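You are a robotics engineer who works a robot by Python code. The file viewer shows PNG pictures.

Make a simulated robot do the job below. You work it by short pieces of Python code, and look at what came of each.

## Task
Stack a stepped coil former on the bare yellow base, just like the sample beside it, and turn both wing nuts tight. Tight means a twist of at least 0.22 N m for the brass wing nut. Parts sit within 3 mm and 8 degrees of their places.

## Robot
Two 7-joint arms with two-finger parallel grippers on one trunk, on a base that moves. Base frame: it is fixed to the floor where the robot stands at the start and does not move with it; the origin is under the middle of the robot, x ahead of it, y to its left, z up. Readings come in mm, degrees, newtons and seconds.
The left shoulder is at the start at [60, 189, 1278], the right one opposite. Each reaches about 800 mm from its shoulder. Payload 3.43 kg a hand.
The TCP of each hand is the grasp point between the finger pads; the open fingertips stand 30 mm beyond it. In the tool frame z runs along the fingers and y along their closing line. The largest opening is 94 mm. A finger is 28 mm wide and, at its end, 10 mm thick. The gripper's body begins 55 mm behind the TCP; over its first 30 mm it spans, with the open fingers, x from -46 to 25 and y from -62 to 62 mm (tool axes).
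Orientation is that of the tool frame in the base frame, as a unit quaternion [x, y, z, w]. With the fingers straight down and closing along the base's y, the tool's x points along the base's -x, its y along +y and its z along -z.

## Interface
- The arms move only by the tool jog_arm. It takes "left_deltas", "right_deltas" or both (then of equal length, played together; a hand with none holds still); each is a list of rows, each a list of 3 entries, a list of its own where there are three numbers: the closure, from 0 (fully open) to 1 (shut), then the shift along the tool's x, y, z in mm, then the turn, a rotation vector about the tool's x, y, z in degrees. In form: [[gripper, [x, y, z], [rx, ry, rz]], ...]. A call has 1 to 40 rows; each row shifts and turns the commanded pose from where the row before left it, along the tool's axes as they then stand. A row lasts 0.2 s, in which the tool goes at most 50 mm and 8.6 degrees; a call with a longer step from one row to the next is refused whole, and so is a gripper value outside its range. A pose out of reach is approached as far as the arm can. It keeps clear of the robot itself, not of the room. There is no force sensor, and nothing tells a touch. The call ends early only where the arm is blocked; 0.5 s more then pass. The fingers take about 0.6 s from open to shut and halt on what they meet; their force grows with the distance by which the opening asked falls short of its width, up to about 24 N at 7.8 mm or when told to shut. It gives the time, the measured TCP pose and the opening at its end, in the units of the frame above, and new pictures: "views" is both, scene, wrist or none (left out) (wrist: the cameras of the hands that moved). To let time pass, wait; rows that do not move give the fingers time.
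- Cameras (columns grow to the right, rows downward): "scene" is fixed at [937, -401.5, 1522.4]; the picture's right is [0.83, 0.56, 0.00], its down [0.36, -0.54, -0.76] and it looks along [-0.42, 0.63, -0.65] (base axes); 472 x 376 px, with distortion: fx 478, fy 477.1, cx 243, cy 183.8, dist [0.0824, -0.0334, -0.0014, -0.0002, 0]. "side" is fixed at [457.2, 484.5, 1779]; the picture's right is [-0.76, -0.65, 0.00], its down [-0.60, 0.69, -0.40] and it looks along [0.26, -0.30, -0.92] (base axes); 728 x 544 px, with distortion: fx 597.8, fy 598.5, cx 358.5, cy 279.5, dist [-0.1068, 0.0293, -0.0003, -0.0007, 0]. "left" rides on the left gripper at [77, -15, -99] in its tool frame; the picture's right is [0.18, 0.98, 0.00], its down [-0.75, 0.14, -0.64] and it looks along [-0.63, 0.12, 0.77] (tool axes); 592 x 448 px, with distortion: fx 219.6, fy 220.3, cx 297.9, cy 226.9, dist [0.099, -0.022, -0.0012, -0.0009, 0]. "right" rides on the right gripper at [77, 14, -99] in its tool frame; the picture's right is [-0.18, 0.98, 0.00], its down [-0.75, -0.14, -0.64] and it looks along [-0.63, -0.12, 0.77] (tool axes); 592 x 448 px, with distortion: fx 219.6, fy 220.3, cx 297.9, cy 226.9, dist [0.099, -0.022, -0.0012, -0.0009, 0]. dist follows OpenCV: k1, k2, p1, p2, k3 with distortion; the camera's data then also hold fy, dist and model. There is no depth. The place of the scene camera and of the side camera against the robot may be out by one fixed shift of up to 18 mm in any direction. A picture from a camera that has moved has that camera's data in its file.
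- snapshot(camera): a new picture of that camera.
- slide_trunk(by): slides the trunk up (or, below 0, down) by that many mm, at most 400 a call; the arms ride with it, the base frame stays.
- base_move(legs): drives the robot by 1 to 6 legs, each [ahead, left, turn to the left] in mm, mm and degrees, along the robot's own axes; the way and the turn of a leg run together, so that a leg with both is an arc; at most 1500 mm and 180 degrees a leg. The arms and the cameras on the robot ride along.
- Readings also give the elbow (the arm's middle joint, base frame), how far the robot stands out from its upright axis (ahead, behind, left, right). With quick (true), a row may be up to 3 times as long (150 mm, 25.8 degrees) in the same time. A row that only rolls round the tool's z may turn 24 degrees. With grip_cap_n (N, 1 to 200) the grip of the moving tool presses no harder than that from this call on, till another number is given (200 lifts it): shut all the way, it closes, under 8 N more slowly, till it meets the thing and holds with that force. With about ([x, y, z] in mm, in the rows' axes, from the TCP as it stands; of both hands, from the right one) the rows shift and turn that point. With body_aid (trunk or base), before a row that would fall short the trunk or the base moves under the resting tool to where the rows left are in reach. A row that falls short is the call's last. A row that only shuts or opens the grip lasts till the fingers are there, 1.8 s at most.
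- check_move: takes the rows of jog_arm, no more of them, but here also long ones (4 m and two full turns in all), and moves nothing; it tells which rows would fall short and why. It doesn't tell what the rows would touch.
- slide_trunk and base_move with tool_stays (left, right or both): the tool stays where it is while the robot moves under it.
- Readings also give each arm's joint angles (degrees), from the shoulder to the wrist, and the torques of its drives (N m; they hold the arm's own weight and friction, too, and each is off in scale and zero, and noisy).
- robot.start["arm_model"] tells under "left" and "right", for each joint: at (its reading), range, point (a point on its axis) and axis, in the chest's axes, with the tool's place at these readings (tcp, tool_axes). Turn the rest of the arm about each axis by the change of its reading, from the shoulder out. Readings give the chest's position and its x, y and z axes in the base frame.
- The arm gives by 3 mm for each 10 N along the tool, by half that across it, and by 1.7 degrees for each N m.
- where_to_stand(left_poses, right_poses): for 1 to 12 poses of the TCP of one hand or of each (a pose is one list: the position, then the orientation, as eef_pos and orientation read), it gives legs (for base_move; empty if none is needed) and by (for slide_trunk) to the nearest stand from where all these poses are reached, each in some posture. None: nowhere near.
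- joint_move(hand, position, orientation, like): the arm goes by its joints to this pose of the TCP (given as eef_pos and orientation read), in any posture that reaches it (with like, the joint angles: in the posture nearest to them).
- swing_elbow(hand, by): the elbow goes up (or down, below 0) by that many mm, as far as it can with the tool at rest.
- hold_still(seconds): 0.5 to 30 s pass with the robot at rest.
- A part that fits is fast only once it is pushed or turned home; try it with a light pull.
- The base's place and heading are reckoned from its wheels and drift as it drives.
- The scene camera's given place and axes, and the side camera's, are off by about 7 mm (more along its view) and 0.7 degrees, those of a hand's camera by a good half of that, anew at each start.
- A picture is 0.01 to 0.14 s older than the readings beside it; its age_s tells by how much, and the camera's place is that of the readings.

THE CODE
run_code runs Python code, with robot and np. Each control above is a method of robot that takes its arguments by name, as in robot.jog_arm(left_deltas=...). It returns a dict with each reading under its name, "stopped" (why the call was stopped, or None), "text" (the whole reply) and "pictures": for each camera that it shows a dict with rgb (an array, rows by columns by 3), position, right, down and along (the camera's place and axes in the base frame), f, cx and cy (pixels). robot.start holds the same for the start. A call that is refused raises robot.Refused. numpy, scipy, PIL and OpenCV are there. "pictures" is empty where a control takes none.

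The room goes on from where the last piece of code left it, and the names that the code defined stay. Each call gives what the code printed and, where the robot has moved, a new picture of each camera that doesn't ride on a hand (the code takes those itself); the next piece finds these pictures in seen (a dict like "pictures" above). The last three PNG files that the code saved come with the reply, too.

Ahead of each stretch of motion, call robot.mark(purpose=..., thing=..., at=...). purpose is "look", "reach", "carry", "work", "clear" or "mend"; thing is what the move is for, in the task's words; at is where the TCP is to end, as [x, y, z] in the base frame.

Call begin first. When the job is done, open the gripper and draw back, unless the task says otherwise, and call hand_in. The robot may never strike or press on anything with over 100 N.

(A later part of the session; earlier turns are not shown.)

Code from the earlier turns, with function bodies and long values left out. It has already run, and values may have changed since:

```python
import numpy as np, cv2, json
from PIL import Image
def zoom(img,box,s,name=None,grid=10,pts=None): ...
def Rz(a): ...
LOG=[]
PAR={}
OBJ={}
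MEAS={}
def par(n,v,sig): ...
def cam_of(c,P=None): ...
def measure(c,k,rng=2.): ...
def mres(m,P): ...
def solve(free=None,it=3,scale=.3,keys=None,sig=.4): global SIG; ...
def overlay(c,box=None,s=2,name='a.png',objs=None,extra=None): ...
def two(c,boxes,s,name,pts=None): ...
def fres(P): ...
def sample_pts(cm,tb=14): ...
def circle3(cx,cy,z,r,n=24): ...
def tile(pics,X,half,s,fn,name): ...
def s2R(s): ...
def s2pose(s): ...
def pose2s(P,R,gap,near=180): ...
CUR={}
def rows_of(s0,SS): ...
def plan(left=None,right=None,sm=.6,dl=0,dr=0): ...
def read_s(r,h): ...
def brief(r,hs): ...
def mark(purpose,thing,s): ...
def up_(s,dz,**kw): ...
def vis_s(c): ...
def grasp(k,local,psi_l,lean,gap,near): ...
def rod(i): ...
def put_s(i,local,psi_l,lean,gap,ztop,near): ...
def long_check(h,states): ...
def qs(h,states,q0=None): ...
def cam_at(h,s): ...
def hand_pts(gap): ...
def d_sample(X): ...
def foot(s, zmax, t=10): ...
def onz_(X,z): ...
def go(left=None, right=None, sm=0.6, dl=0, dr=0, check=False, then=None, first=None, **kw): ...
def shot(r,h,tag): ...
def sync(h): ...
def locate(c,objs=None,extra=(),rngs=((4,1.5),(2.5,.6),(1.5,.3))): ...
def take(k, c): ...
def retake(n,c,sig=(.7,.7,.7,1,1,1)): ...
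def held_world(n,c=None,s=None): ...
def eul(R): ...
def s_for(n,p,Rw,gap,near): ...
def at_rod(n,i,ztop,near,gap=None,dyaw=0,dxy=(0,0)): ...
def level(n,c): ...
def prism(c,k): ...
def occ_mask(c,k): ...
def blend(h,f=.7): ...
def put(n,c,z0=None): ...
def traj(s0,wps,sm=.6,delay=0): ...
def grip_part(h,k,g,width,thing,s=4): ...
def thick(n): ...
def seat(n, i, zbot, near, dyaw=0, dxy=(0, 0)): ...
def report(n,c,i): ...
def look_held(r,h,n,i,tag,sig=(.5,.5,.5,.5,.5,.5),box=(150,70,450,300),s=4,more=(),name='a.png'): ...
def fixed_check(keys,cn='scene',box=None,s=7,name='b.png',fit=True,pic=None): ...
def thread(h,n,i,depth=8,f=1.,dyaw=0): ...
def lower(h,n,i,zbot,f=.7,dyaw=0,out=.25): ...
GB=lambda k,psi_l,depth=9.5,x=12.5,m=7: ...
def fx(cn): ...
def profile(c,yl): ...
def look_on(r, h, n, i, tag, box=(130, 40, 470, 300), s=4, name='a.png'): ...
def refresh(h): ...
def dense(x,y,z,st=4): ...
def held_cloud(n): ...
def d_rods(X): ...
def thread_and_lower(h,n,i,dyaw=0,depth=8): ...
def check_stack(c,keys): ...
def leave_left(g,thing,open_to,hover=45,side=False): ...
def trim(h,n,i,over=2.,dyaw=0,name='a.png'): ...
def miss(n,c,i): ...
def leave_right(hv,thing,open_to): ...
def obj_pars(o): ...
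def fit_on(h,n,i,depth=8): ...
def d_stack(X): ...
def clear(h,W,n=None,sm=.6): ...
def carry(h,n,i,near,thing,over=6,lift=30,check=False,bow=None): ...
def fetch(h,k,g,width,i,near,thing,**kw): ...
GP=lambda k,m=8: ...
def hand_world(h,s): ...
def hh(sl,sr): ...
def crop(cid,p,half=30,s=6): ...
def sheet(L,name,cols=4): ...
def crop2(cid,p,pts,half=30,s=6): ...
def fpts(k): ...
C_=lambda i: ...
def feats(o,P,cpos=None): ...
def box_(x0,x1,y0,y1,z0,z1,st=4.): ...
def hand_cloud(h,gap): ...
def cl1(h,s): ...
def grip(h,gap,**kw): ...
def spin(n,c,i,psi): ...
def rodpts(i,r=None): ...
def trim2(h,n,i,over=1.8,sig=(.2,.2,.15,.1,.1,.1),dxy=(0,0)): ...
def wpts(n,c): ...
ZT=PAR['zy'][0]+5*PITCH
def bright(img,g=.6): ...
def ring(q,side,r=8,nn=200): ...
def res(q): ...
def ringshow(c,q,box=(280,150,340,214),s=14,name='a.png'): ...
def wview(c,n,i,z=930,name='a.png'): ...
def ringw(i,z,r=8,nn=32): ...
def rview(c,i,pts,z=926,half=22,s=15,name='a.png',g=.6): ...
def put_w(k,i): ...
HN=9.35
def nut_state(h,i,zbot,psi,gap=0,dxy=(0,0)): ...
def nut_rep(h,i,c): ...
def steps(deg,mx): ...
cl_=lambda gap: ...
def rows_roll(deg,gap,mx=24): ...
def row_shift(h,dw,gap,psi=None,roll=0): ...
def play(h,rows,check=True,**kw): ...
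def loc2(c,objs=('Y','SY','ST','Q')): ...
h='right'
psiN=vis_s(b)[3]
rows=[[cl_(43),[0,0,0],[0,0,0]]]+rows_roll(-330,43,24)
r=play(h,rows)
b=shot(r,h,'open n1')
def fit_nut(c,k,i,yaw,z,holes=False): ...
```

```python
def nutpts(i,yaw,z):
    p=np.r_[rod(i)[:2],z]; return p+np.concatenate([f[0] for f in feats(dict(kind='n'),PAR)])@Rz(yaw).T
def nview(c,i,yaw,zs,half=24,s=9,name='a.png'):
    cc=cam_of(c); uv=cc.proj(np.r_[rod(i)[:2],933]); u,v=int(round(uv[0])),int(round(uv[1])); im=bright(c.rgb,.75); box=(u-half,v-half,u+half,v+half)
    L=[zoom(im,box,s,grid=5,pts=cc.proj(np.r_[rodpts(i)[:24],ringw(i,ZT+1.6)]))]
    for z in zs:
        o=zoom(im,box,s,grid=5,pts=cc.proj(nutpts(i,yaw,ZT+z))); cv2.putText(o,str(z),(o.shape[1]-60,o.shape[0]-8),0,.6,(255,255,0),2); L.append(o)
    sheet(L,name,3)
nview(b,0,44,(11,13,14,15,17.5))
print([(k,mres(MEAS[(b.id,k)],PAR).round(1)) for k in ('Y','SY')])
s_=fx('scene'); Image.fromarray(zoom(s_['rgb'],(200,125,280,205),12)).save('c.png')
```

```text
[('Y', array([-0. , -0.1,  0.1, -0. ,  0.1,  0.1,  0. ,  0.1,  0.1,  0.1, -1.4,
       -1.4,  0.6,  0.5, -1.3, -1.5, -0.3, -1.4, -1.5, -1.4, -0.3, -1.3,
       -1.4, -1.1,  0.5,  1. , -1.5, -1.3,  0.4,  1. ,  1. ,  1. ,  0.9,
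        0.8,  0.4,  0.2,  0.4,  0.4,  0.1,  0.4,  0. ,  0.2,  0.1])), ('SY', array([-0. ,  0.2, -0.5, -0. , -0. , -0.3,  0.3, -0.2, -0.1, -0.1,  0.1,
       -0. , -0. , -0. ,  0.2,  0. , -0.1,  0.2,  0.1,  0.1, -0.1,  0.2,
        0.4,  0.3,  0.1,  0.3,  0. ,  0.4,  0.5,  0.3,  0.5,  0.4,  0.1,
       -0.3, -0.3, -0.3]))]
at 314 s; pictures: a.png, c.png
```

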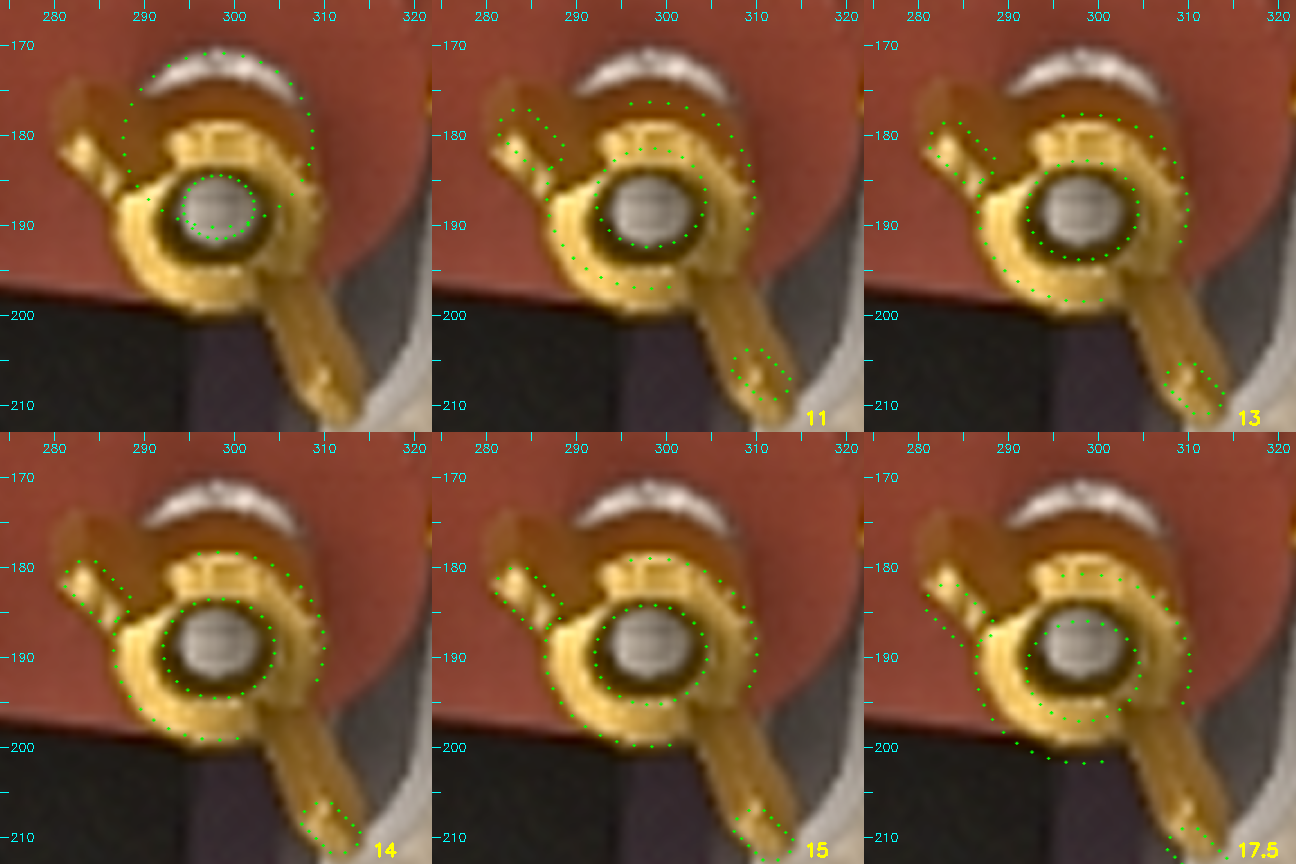

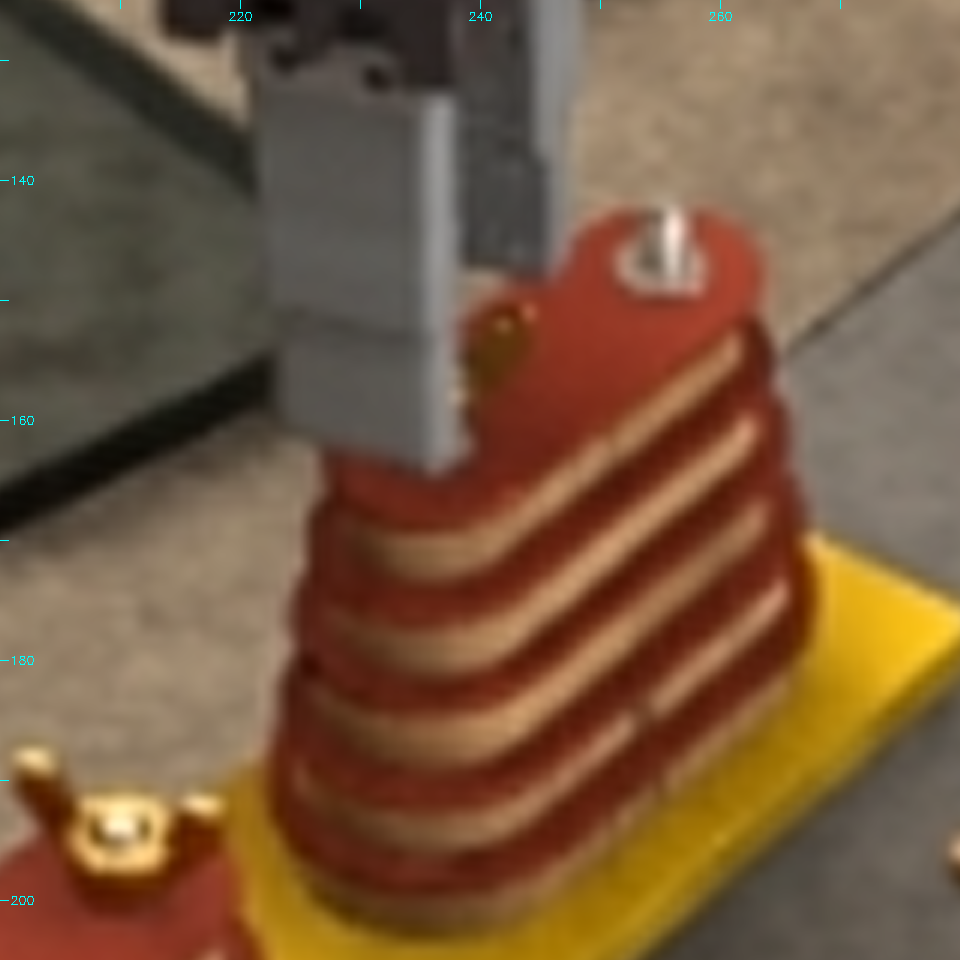

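```python
h='right'; v=vis_s(b); dz=937.0-v[2]; print(dz)
mark('work','right wing nut',np.r_[rod(0)[:2],935.5,374,0,0,0])
r=play(h,[row_shift(h,[-.25,.3,dz/2],43),row_shift(h,[0,0,dz/2],43)]+[[cl_(0),[0,0,0],[0,0,0]]],grip_cap_n=8)
b=shot(r,h,'regrip n1'); loc2(b); print(vis_s(b).round(2),r['right_eef_pos']); b0=b
Image.fromarray(zoom(bright(b.rgb),(270,155,330,215),12,pts=cam_of(b).proj(nutpts(0,vis_s(b)[3],ZT+14.2)))).save('b.png')
```

```text
-3.549835235152841
t 317.7 gap 2.7 j7 -164.7 tq [-0.31, -10.14, -7.38, -2.97, -0.15, -0.23, -0.05] stopped None
pic 158 {'Y': 47, 'SY': 35, 'ST': 60} (142, 0.29) [ 0.93  0.12 -0.01  0.05 -0.06  0.11] +- [0.17 0.19 0.2  0.06 0.06 0.06]
[ 5.1375e+02  1.9473e+02  9.3672e+02  3.7404e+02  2.2000e-01 -1.7000e-01
  0.0000e+00] [511.3, 194.3, 967.2]
at 318 s; pictures: scene, side, b.png
```

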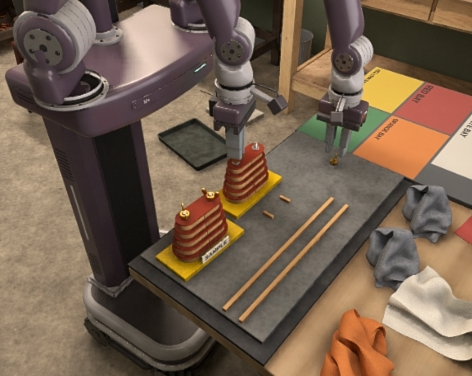

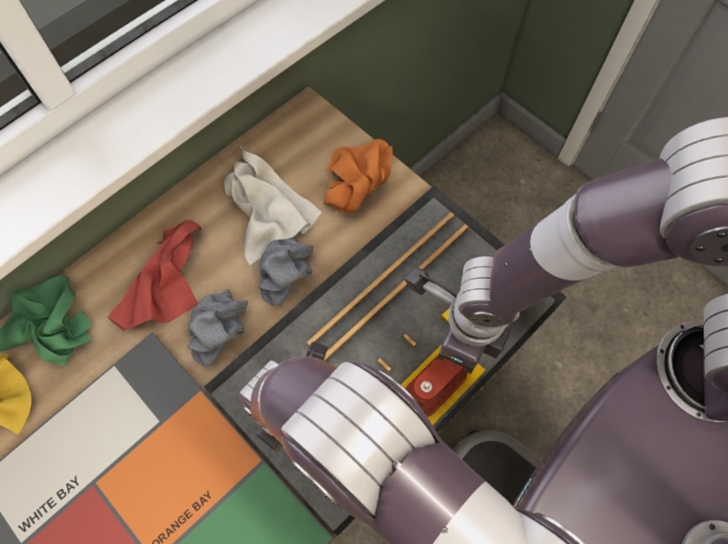

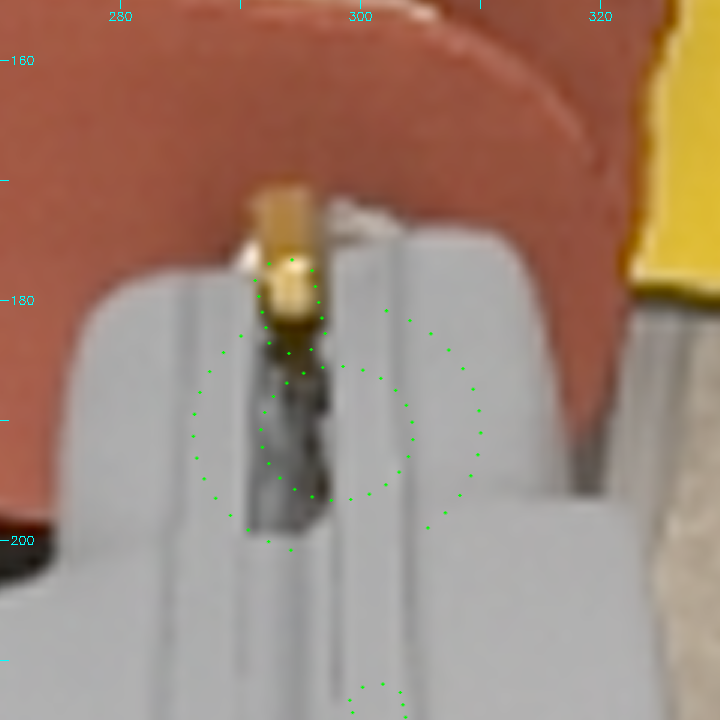

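```python
def wingview(cs,i,name='b.png',zs=None):
    Image.fromarray(np.hstack([zoom(bright(c.rgb),(280 if c.name=='right' else 292,162,310 if c.name=='right' else 322,202),12,grid=5,pts=cam_of(c).proj(ringw(i,ZT+1.6))) for c in cs])).save(name)
rows=[row_shift(h,[0,0,-1.4],0)]+rows_roll(165,0,16)
r=play(h,rows); b=shot(r,h,'turn n1'); loc2(b); print(vis_s(b).round(2),(vis_s(b)-CUR[h]).round(2),r['right_eef_pos'])
wingview([b0,b],0)
```

```text
t 320.6 gap 2.6 j7 0.2 tq [-0.13, -8.42, -5.84, -1.24, -0.11, 0.45, -0.09] stopped None
pic 159 {'Y': 46, 'SY': 43, 'ST': 56, 'Q': 108} (253, 0.108) [-0.04  0.19 -0.68  0.01  0.04  0.07] +- [0.15 0.14 0.18 0.04 0.03 0.04]
[ 5.1416e+02  1.9485e+02  9.3611e+02  2.0870e+02 -1.1000e-01 -4.0000e-02
  0.0000e+00] [ 1.33  0.98  1.15 -0.3  -0.11 -0.04  0.  ] [513.3, 195.5, 966.9]
at 321 s; pictures: scene, side, b.png
```

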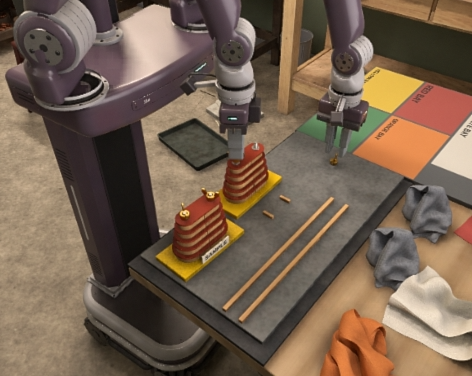

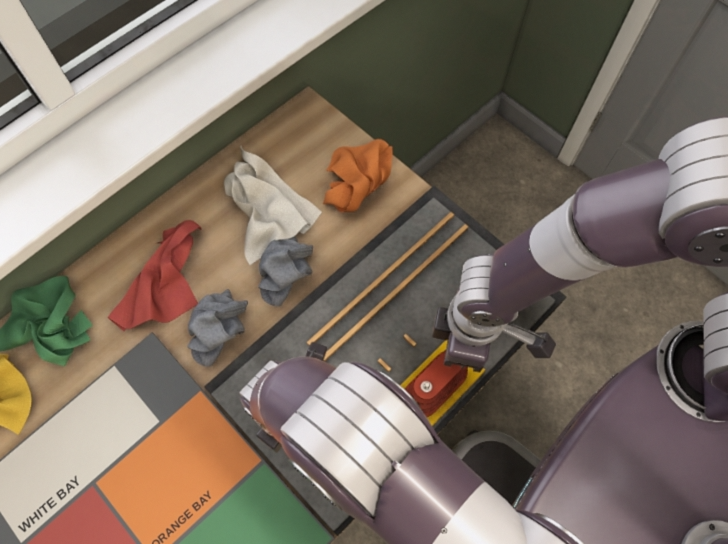

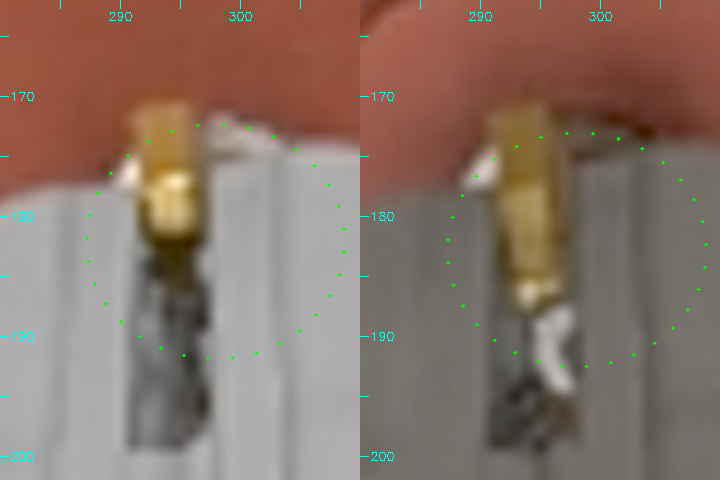

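```python
rows=[row_shift(h,[0,0,-.5],0,roll=5)]+rows_roll(160,0,18)
r=play(h,rows); b1=b; b=shot(r,h,'turn n1'); loc2(b); print(vis_s(b).round(2),(vis_s(b)-CUR[h]).round(2),r['right_eef_pos'])
wingview([b0,b1,b],0)
```

```text
t 323.1 gap 2.6 j7 165.5 tq [-0.57, -8.1, -6.55, -2.41, 0.1, 0.2, -0.03] stopped None
pic 160 {'Y': 43, 'SY': 39, 'ST': 42, 'Q': 53} (177, 0.148) [ 1.23 -0.13  0.94 -0.03 -0.08  0.16] +- [0.15 0.19 0.16 0.06 0.05 0.04]
[ 5.1422e+02  1.9502e+02  9.3572e+02  4.3630e+01  1.9000e-01 -2.2000e-01
  0.0000e+00] [ 1.4   1.15  1.26 -0.37  0.19 -0.22  0.  ] [512.7, 194.2, 964.9]
at 323 s; pictures: scene, side, b.png
```

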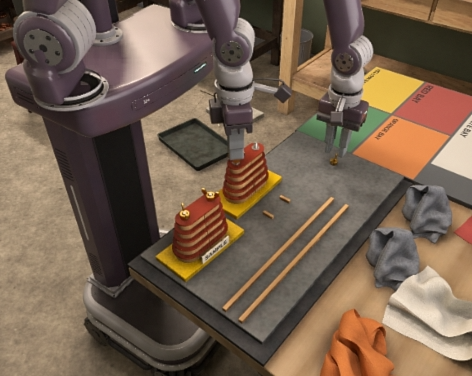

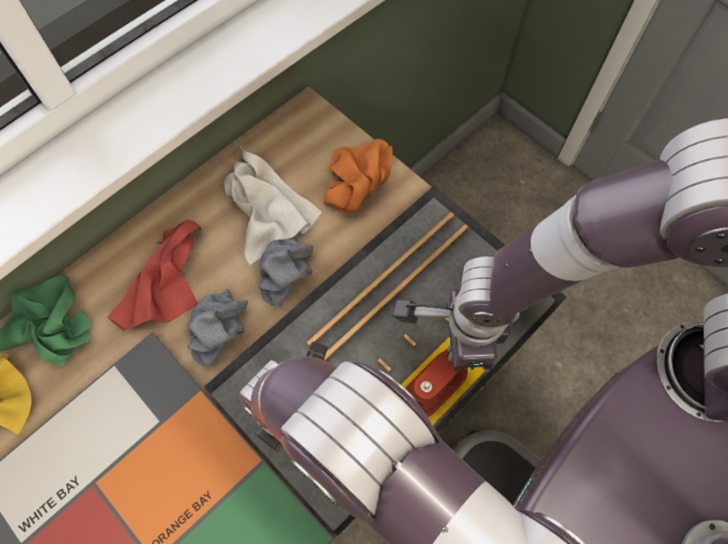

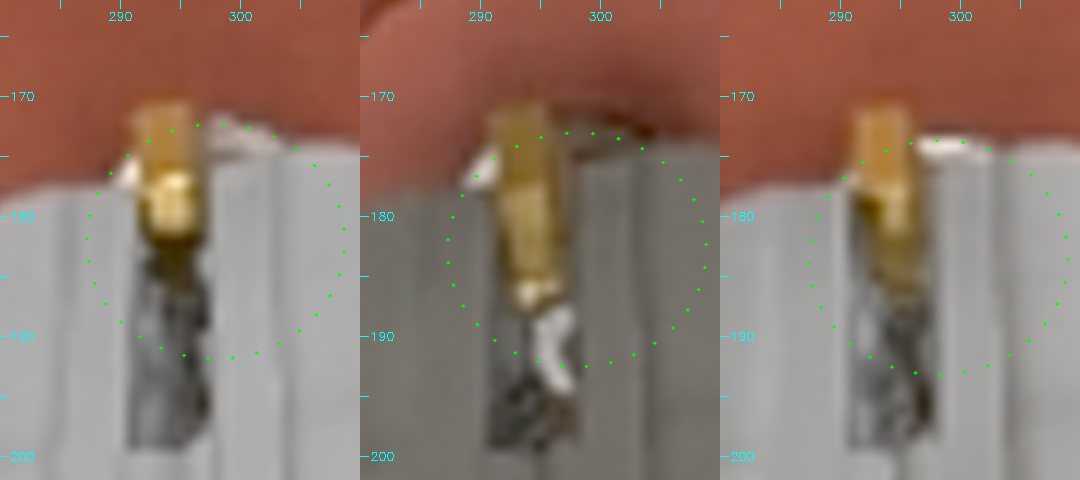

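```python
psiN=vis_s(b)[3]; bo1=LOG[157]
r=play(h,[[cl_(43),[0,0,0],[0,0,0]]]+rows_roll(-330,43,24)); b=shot(r,h,'open n1'); loc2(b); print(vis_s(b).round(2),r['right_eef_pos'])
nview(b,0,psiN,(11,12,12.7,13.3,14))
def tipview(cs,i,name='b.png'):
    L=[]
    for c in cs:
        uv=cam_of(c).proj(np.r_[rod(i)[:2],PAR['rod'][2]]); M=np.array([[1/14,0,uv[0]-22],[0,1/14,uv[1]-22]])
        o=cv2.warpAffine(bright(c.rgb,.75),M,(616,640),flags=cv2.INTER_CUBIC|cv2.WARP_INVERSE_MAP).copy()
        for y in range(0,640,28): cv2.line(o,(300,y),(316,y),(0,255,255),1)
        L.append(o)
    Image.fromarray(np.hstack(L)).save(name)
tipview([bo1,b],0)
```

```text
t 327.0 gap 42.8 j7 -164.7 tq [-0.55, -9.33, -7.59, -2.46, -0.14, 0.04, -0.06] stopped None
pic 161 {'Y': 42, 'SY': 36, 'ST': 62} (140, 0.318) [ 0.21 -0.55  0.04  0.04 -0.05  0.1 ] +- [0.16 0.19 0.2  0.06 0.06 0.05]
[ 5.1368e+02  1.9440e+02  9.3558e+02  3.7419e+02  3.4000e-01 -2.0000e-01
  4.3000e+01] [512.4, 194.0, 965.1]
at 327 s; pictures: scene, side, a.png, b.png
```

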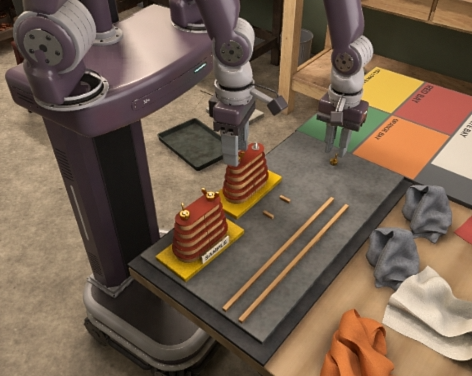

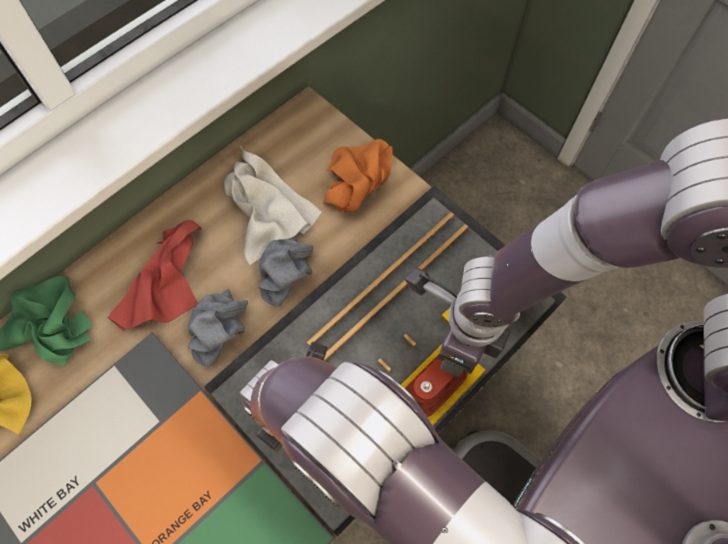

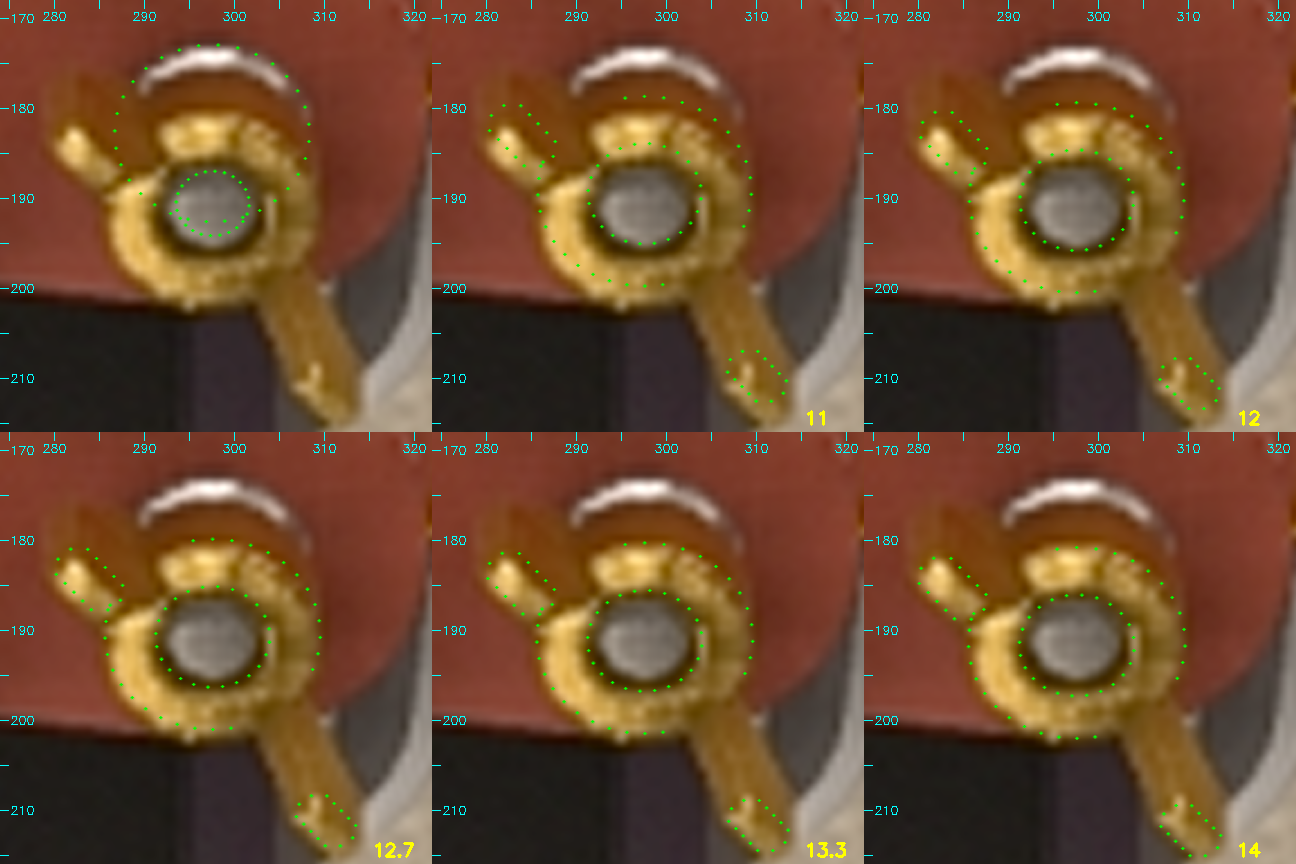

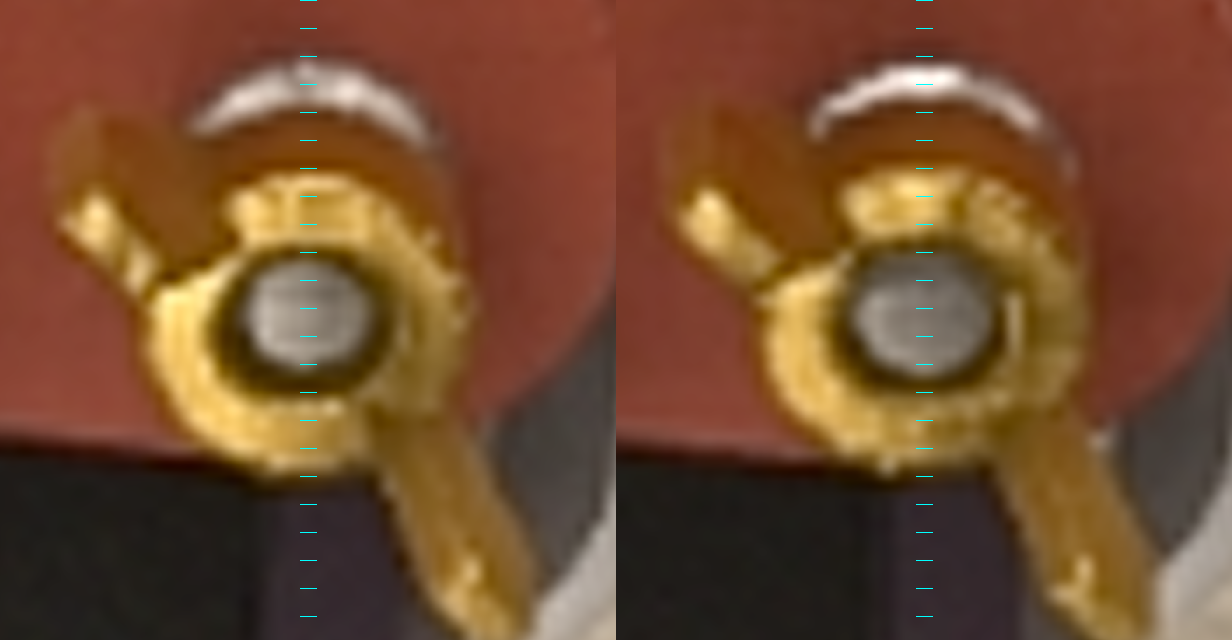

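```python
rows=[[cl_(0),[0,0,0],[0,0,0]]]+rows_roll(200,0,24)
r=play(h,rows); b=shot(r,h,'turn n1'); loc2(b); print(vis_s(b).round(2),(vis_s(b)-CUR[h]).round(2),r['right_eef_pos'])
tq7=lambda r,h:r[h+'_joint torques'][6]
if r['right_finger_gap']<3.2 and abs(tq7(r,h)+.06)<.13:
    r=play(h,rows_roll(130,0,20)); b1=b; b=shot(r,h,'turn n1'); loc2(b); print(vis_s(b).round(2),(vis_s(b)-CUR[h]).round(2),r['right_eef_pos'])
wingview([b1,b],0)
```

```text
t 332.2 gap 2.7 j7 35.3 tq [0.6, -9.96, -7.53, -2.98, -0.13, -0.14, -0.01] stopped None
pic 162 {'Y': 43, 'SY': 46, 'ST': 74, 'Q': 63} (226, 0.138) [-0.2   0.37  0.85  0.03  0.03  0.02] +- [0.14 0.19 0.14 0.05 0.05 0.04]
[ 5.1317e+02  1.9499e+02  9.3514e+02  1.7373e+02 -1.3000e-01 -5.0000e-02
  0.0000e+00] [ 0.34  1.12  0.68 -0.27 -0.13 -0.05  0.  ] [513.0, 194.6, 964.5]
t 334.1 gap 2.7 j7 165.0 tq [0.33, -9.11, -6.9, -1.98, -0.2, 0.48, -0.04] stopped None
pic 163 {'Y': 42, 'SY': 38, 'ST': 42, 'Q': 54} (176, 0.161) [ 0.91  0.56 -0.18  0.05  0.    0.19] +- [0.15 0.19 0.16 0.06 0.05 0.04]
[ 5.1469e+02  1.9550e+02  9.3494e+02  4.3880e+01  2.7000e-01 -1.6000e-01
  0.0000e+00] [ 1.86  1.63  0.48 -0.12  0.27 -0.16  0.  ] [513.2, 194.6, 965.4]
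at 334 s; pictures: scene, side, b.png
```

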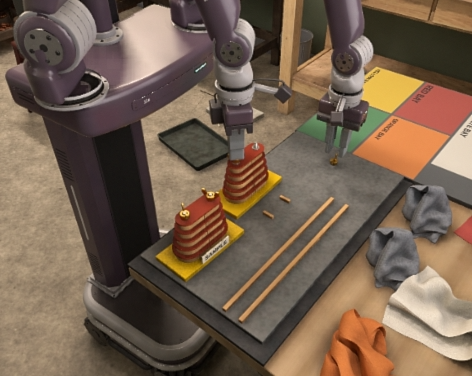

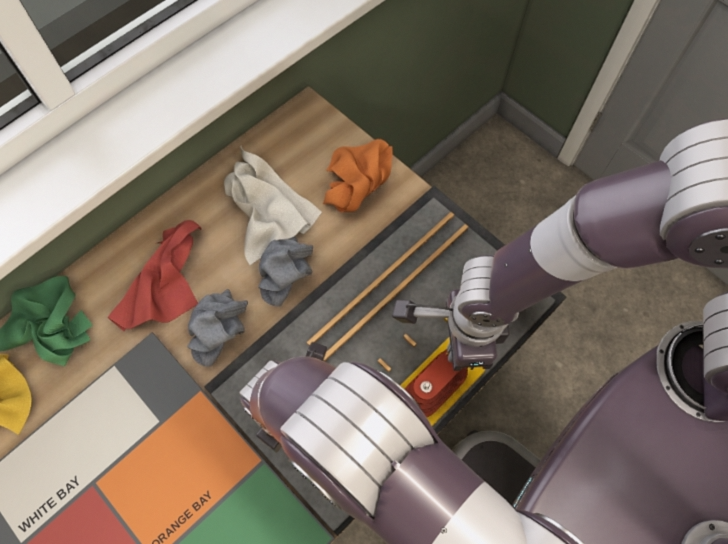

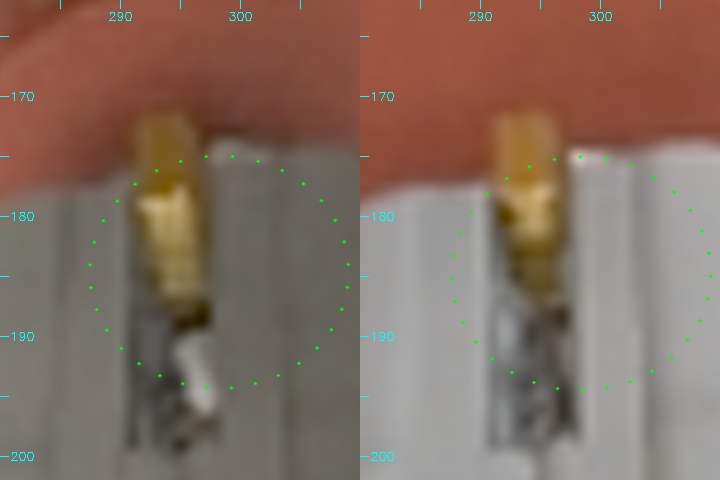

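```python
psiN=vis_s(b)[3]; bo2=LOG[161]
r=play(h,[[cl_(43),[0,0,0],[0,0,0]]]+rows_roll(-330,43,24)); b=shot(r,h,'open n1'); loc2(b); print(vis_s(b).round(2),r['right_eef_pos'])
nview(b,0,psiN,(10.5,11,11.5,12,12.7)); tipview([bo2,b],0); bo3=b
```

```text
t 337.9 gap 42.8 j7 -164.9 tq [-0.52, -9.64, -7.56, -2.65, -0.11, -0.03, -0.03] stopped None
pic 164 {'Y': 42, 'SY': 36, 'ST': 60} (138, 0.261) [ 0.51 -1.42 -0.36  0.   -0.03  0.1 ] +- [0.15 0.19 0.2  0.06 0.06 0.04]
[ 5.1353e+02  1.9534e+02  9.3587e+02  3.7400e+02  3.8000e-01 -3.0000e-02
  4.3000e+01] [511.9, 195.9, 966.3]
at 338 s; pictures: scene, side, a.png, b.png
```

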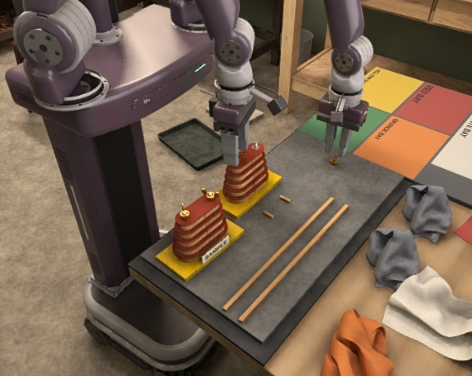

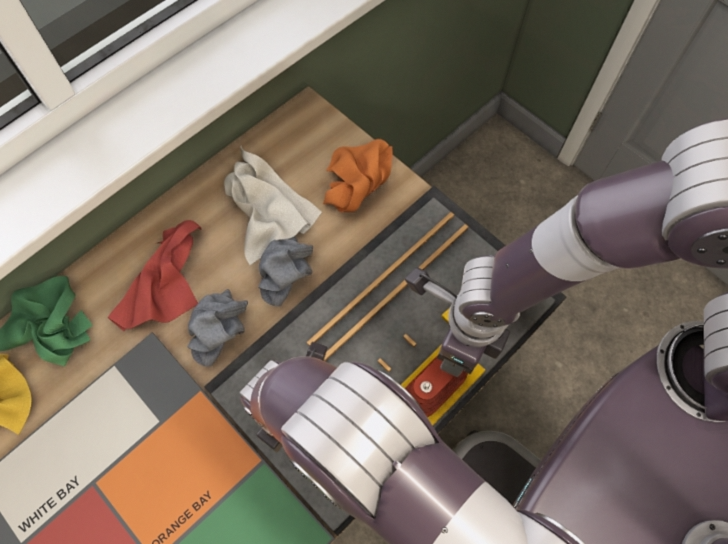

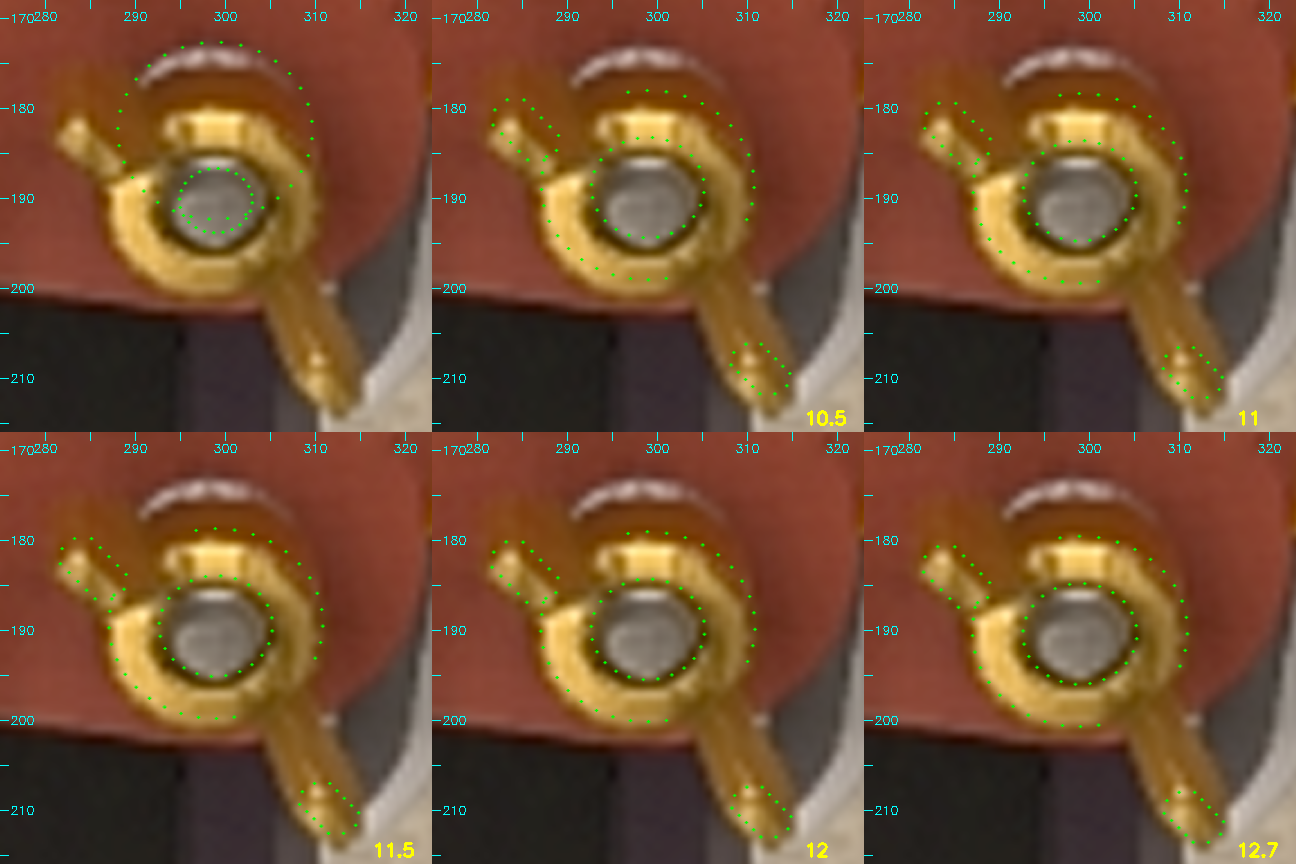

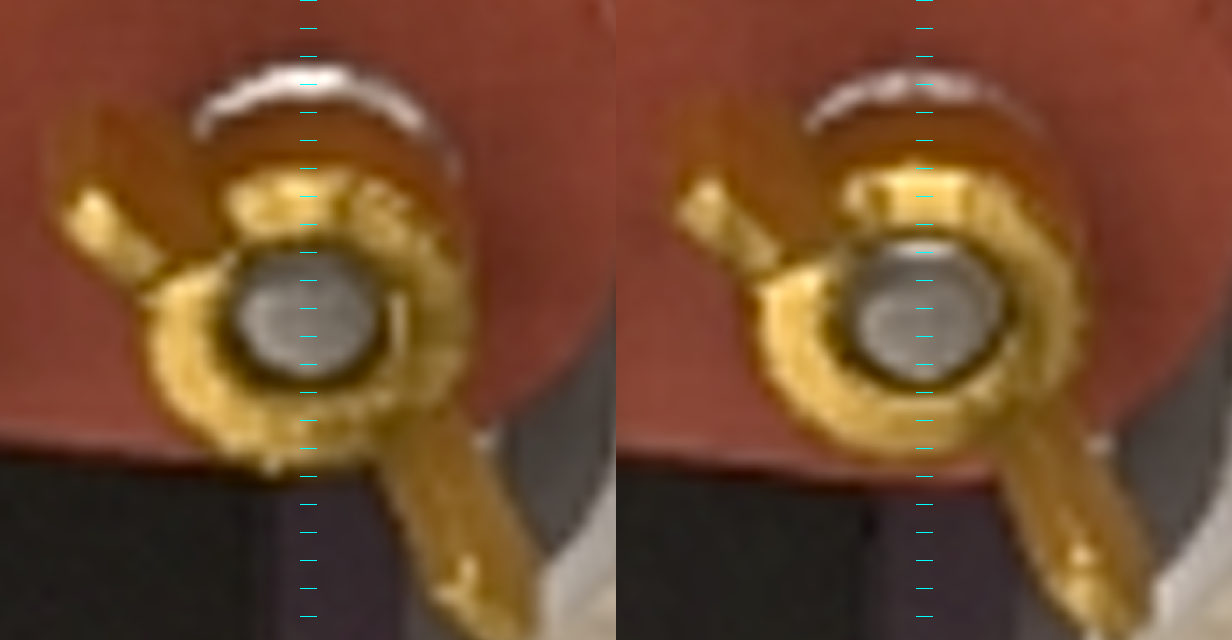

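```python
h='right'
def st(r,h): return r[h+'_finger_gap'],tq7(r,h)
r=play(h,[[cl_(0),[0,0,0],[0,0,0]]]+rows_roll(80,0,20)); tot=80
while tot<330 and r['right_finger_gap']<3.3 and abs(tq7(r,h)+.06)<.14:
    d=min(25,330-tot); r=play(h,rows_roll(d,0,13)); tot+=d
b=shot(r,h,'seat n1'); loc2(b); print(tot,vis_s(b).round(2),(vis_s(b)-CUR[h]).round(2))
overlay(b,(200,90,400,260),6,'a.png')
```

```text
t 342.1 gap 2.7 j7 -84.1 tq [-0.76, -8.79, -7.78, -2.85, 0.2, 0.14, -0.07] stopped None
t 342.8 gap 2.7 j7 -58.6 tq [-0.76, -9.01, -7.41, -2.69, 0.14, 0.14, 0.01] stopped None
t 343.6 gap 2.7 j7 -34.7 tq [-0.3, -9.07, -7.66, -2.75, 0.08, 0.23, -0.01] stopped None
t 344.4 gap 2.7 j7 -8.9 tq [-0.7, -8.92, -7.65, -2.55, 0.13, 0.22, -0.01] stopped None
t 345.1 gap 2.7 j7 16.8 tq [-0.53, -9.56, -7.61, -2.69, 0.13, -0.05, 0.04] stopped None
t 346.5 gap 2.7 j7 40.4 tq [0.7, -11.51, -9.56, -3.39, -0.08, 0.2, -0.08] stopped None
t 347.3 gap 2.7 j7 65.5 tq [0.44, -11.83, -9.39, -4.0, -0.07, -0.2, -0.04] stopped None
t 348.1 gap 2.7 j7 90.4 tq [0.76, -10.67, -8.89, -3.33, -0.04, -0.07, -0.08] stopped None
t 348.9 gap 2.7 j7 115.9 tq [-1.01, -10.78, -8.47, -3.47, 0.06, -0.14, 0.03] stopped None
t 349.7 gap 2.7 j7 139.7 tq [-0.19, -11.0, -9.05, -3.63, 0.16, -0.04, -0.03] stopped None
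t 350.4 gap 2.7 j7 165.3 tq [-0.91, -10.84, -8.94, -4.36, 0.08, -0.56, 0.04] stopped None
pic 165 {'Y': 42, 'SY': 39, 'ST': 41, 'Q': 53} (175, 0.143) [ 1.43  0.66  0.4   0.07 -0.03  0.07] +- [0.14 0.19 0.16 0.06 0.05 0.04]
330 [ 5.1417e+02  1.9522e+02  9.3502e+02  4.3920e+01 -0.0000e+00 -1.7000e-01
  0.0000e+00] [ 1.34  1.36  0.57 -0.08 -0.   -0.17  0.  ]
at 350 s; pictures: scene, side, a.png
```

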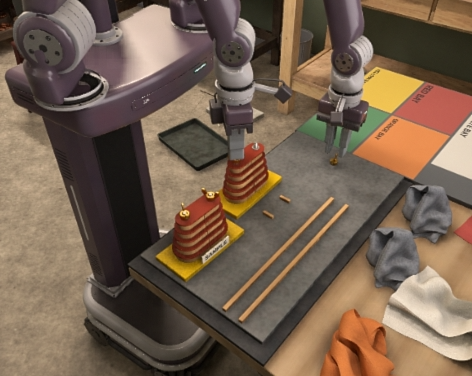

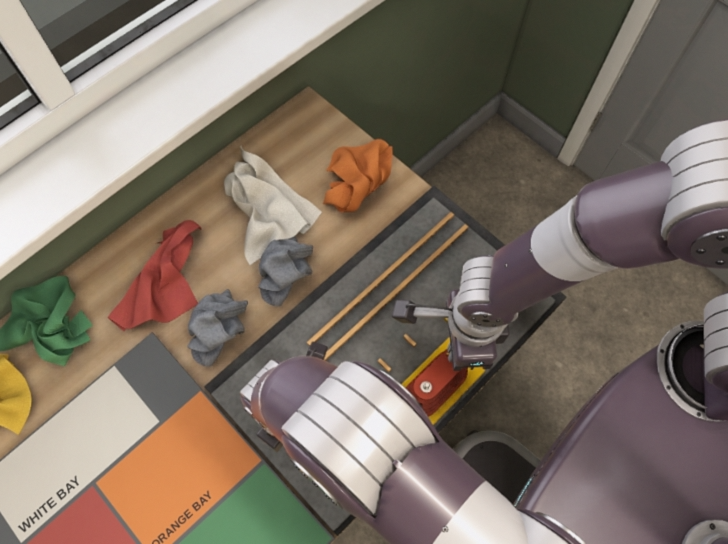

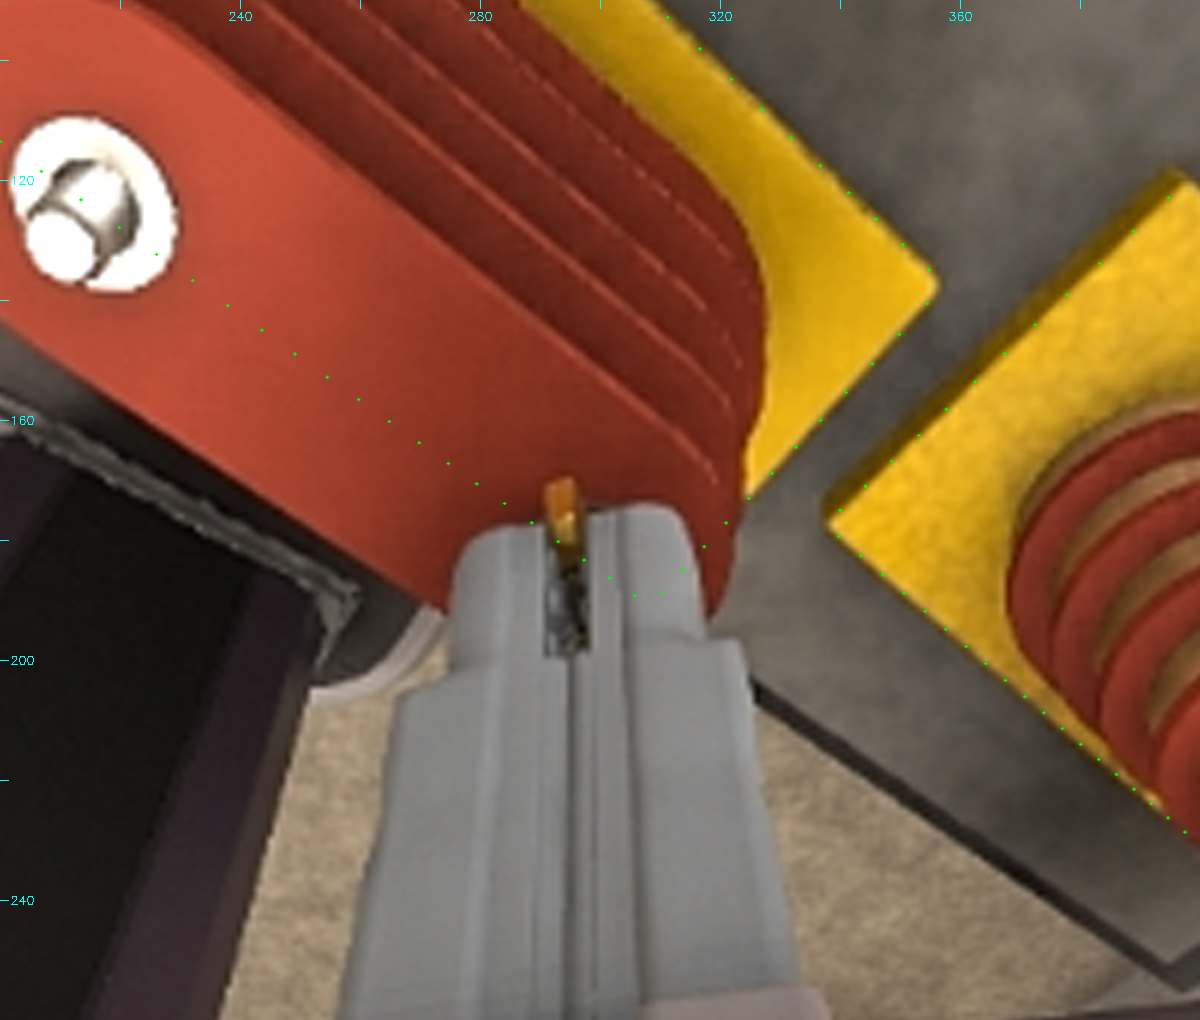

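```python
psiN=vis_s(b)[3]
r=play(h,[[cl_(43),[0,0,0],[0,0,0]]]+rows_roll(-180,43,24)); b=shot(r,h,'open n1'); loc2(b); print(vis_s(b).round(2),r['right_eef_pos'])
nview(b,0,psiN,(9.5,10,10.5,11,11.5)); tipview([bo3,b],0); bo4=b
```

```text
t 353.4 gap 42.9 j7 -15.3 tq [0.12, -8.64, -7.57, -3.14, -0.05, 0.07, 0.0] stopped None
pic 166 {'Y': 46, 'SY': 29, 'ST': 47, 'Q': 108} (230, 0.084) [-0.11 -0.2  -0.85  0.    0.01 -0.08] +- [0.13 0.15 0.22 0.06 0.04 0.05]
[ 5.1301e+02  1.9493e+02  9.3624e+02  2.2371e+02 -1.5000e-01 -1.7000e-01
  4.3000e+01] [511.8, 195.9, 966.4]
at 353 s; pictures: scene, side, a.png, b.png
```

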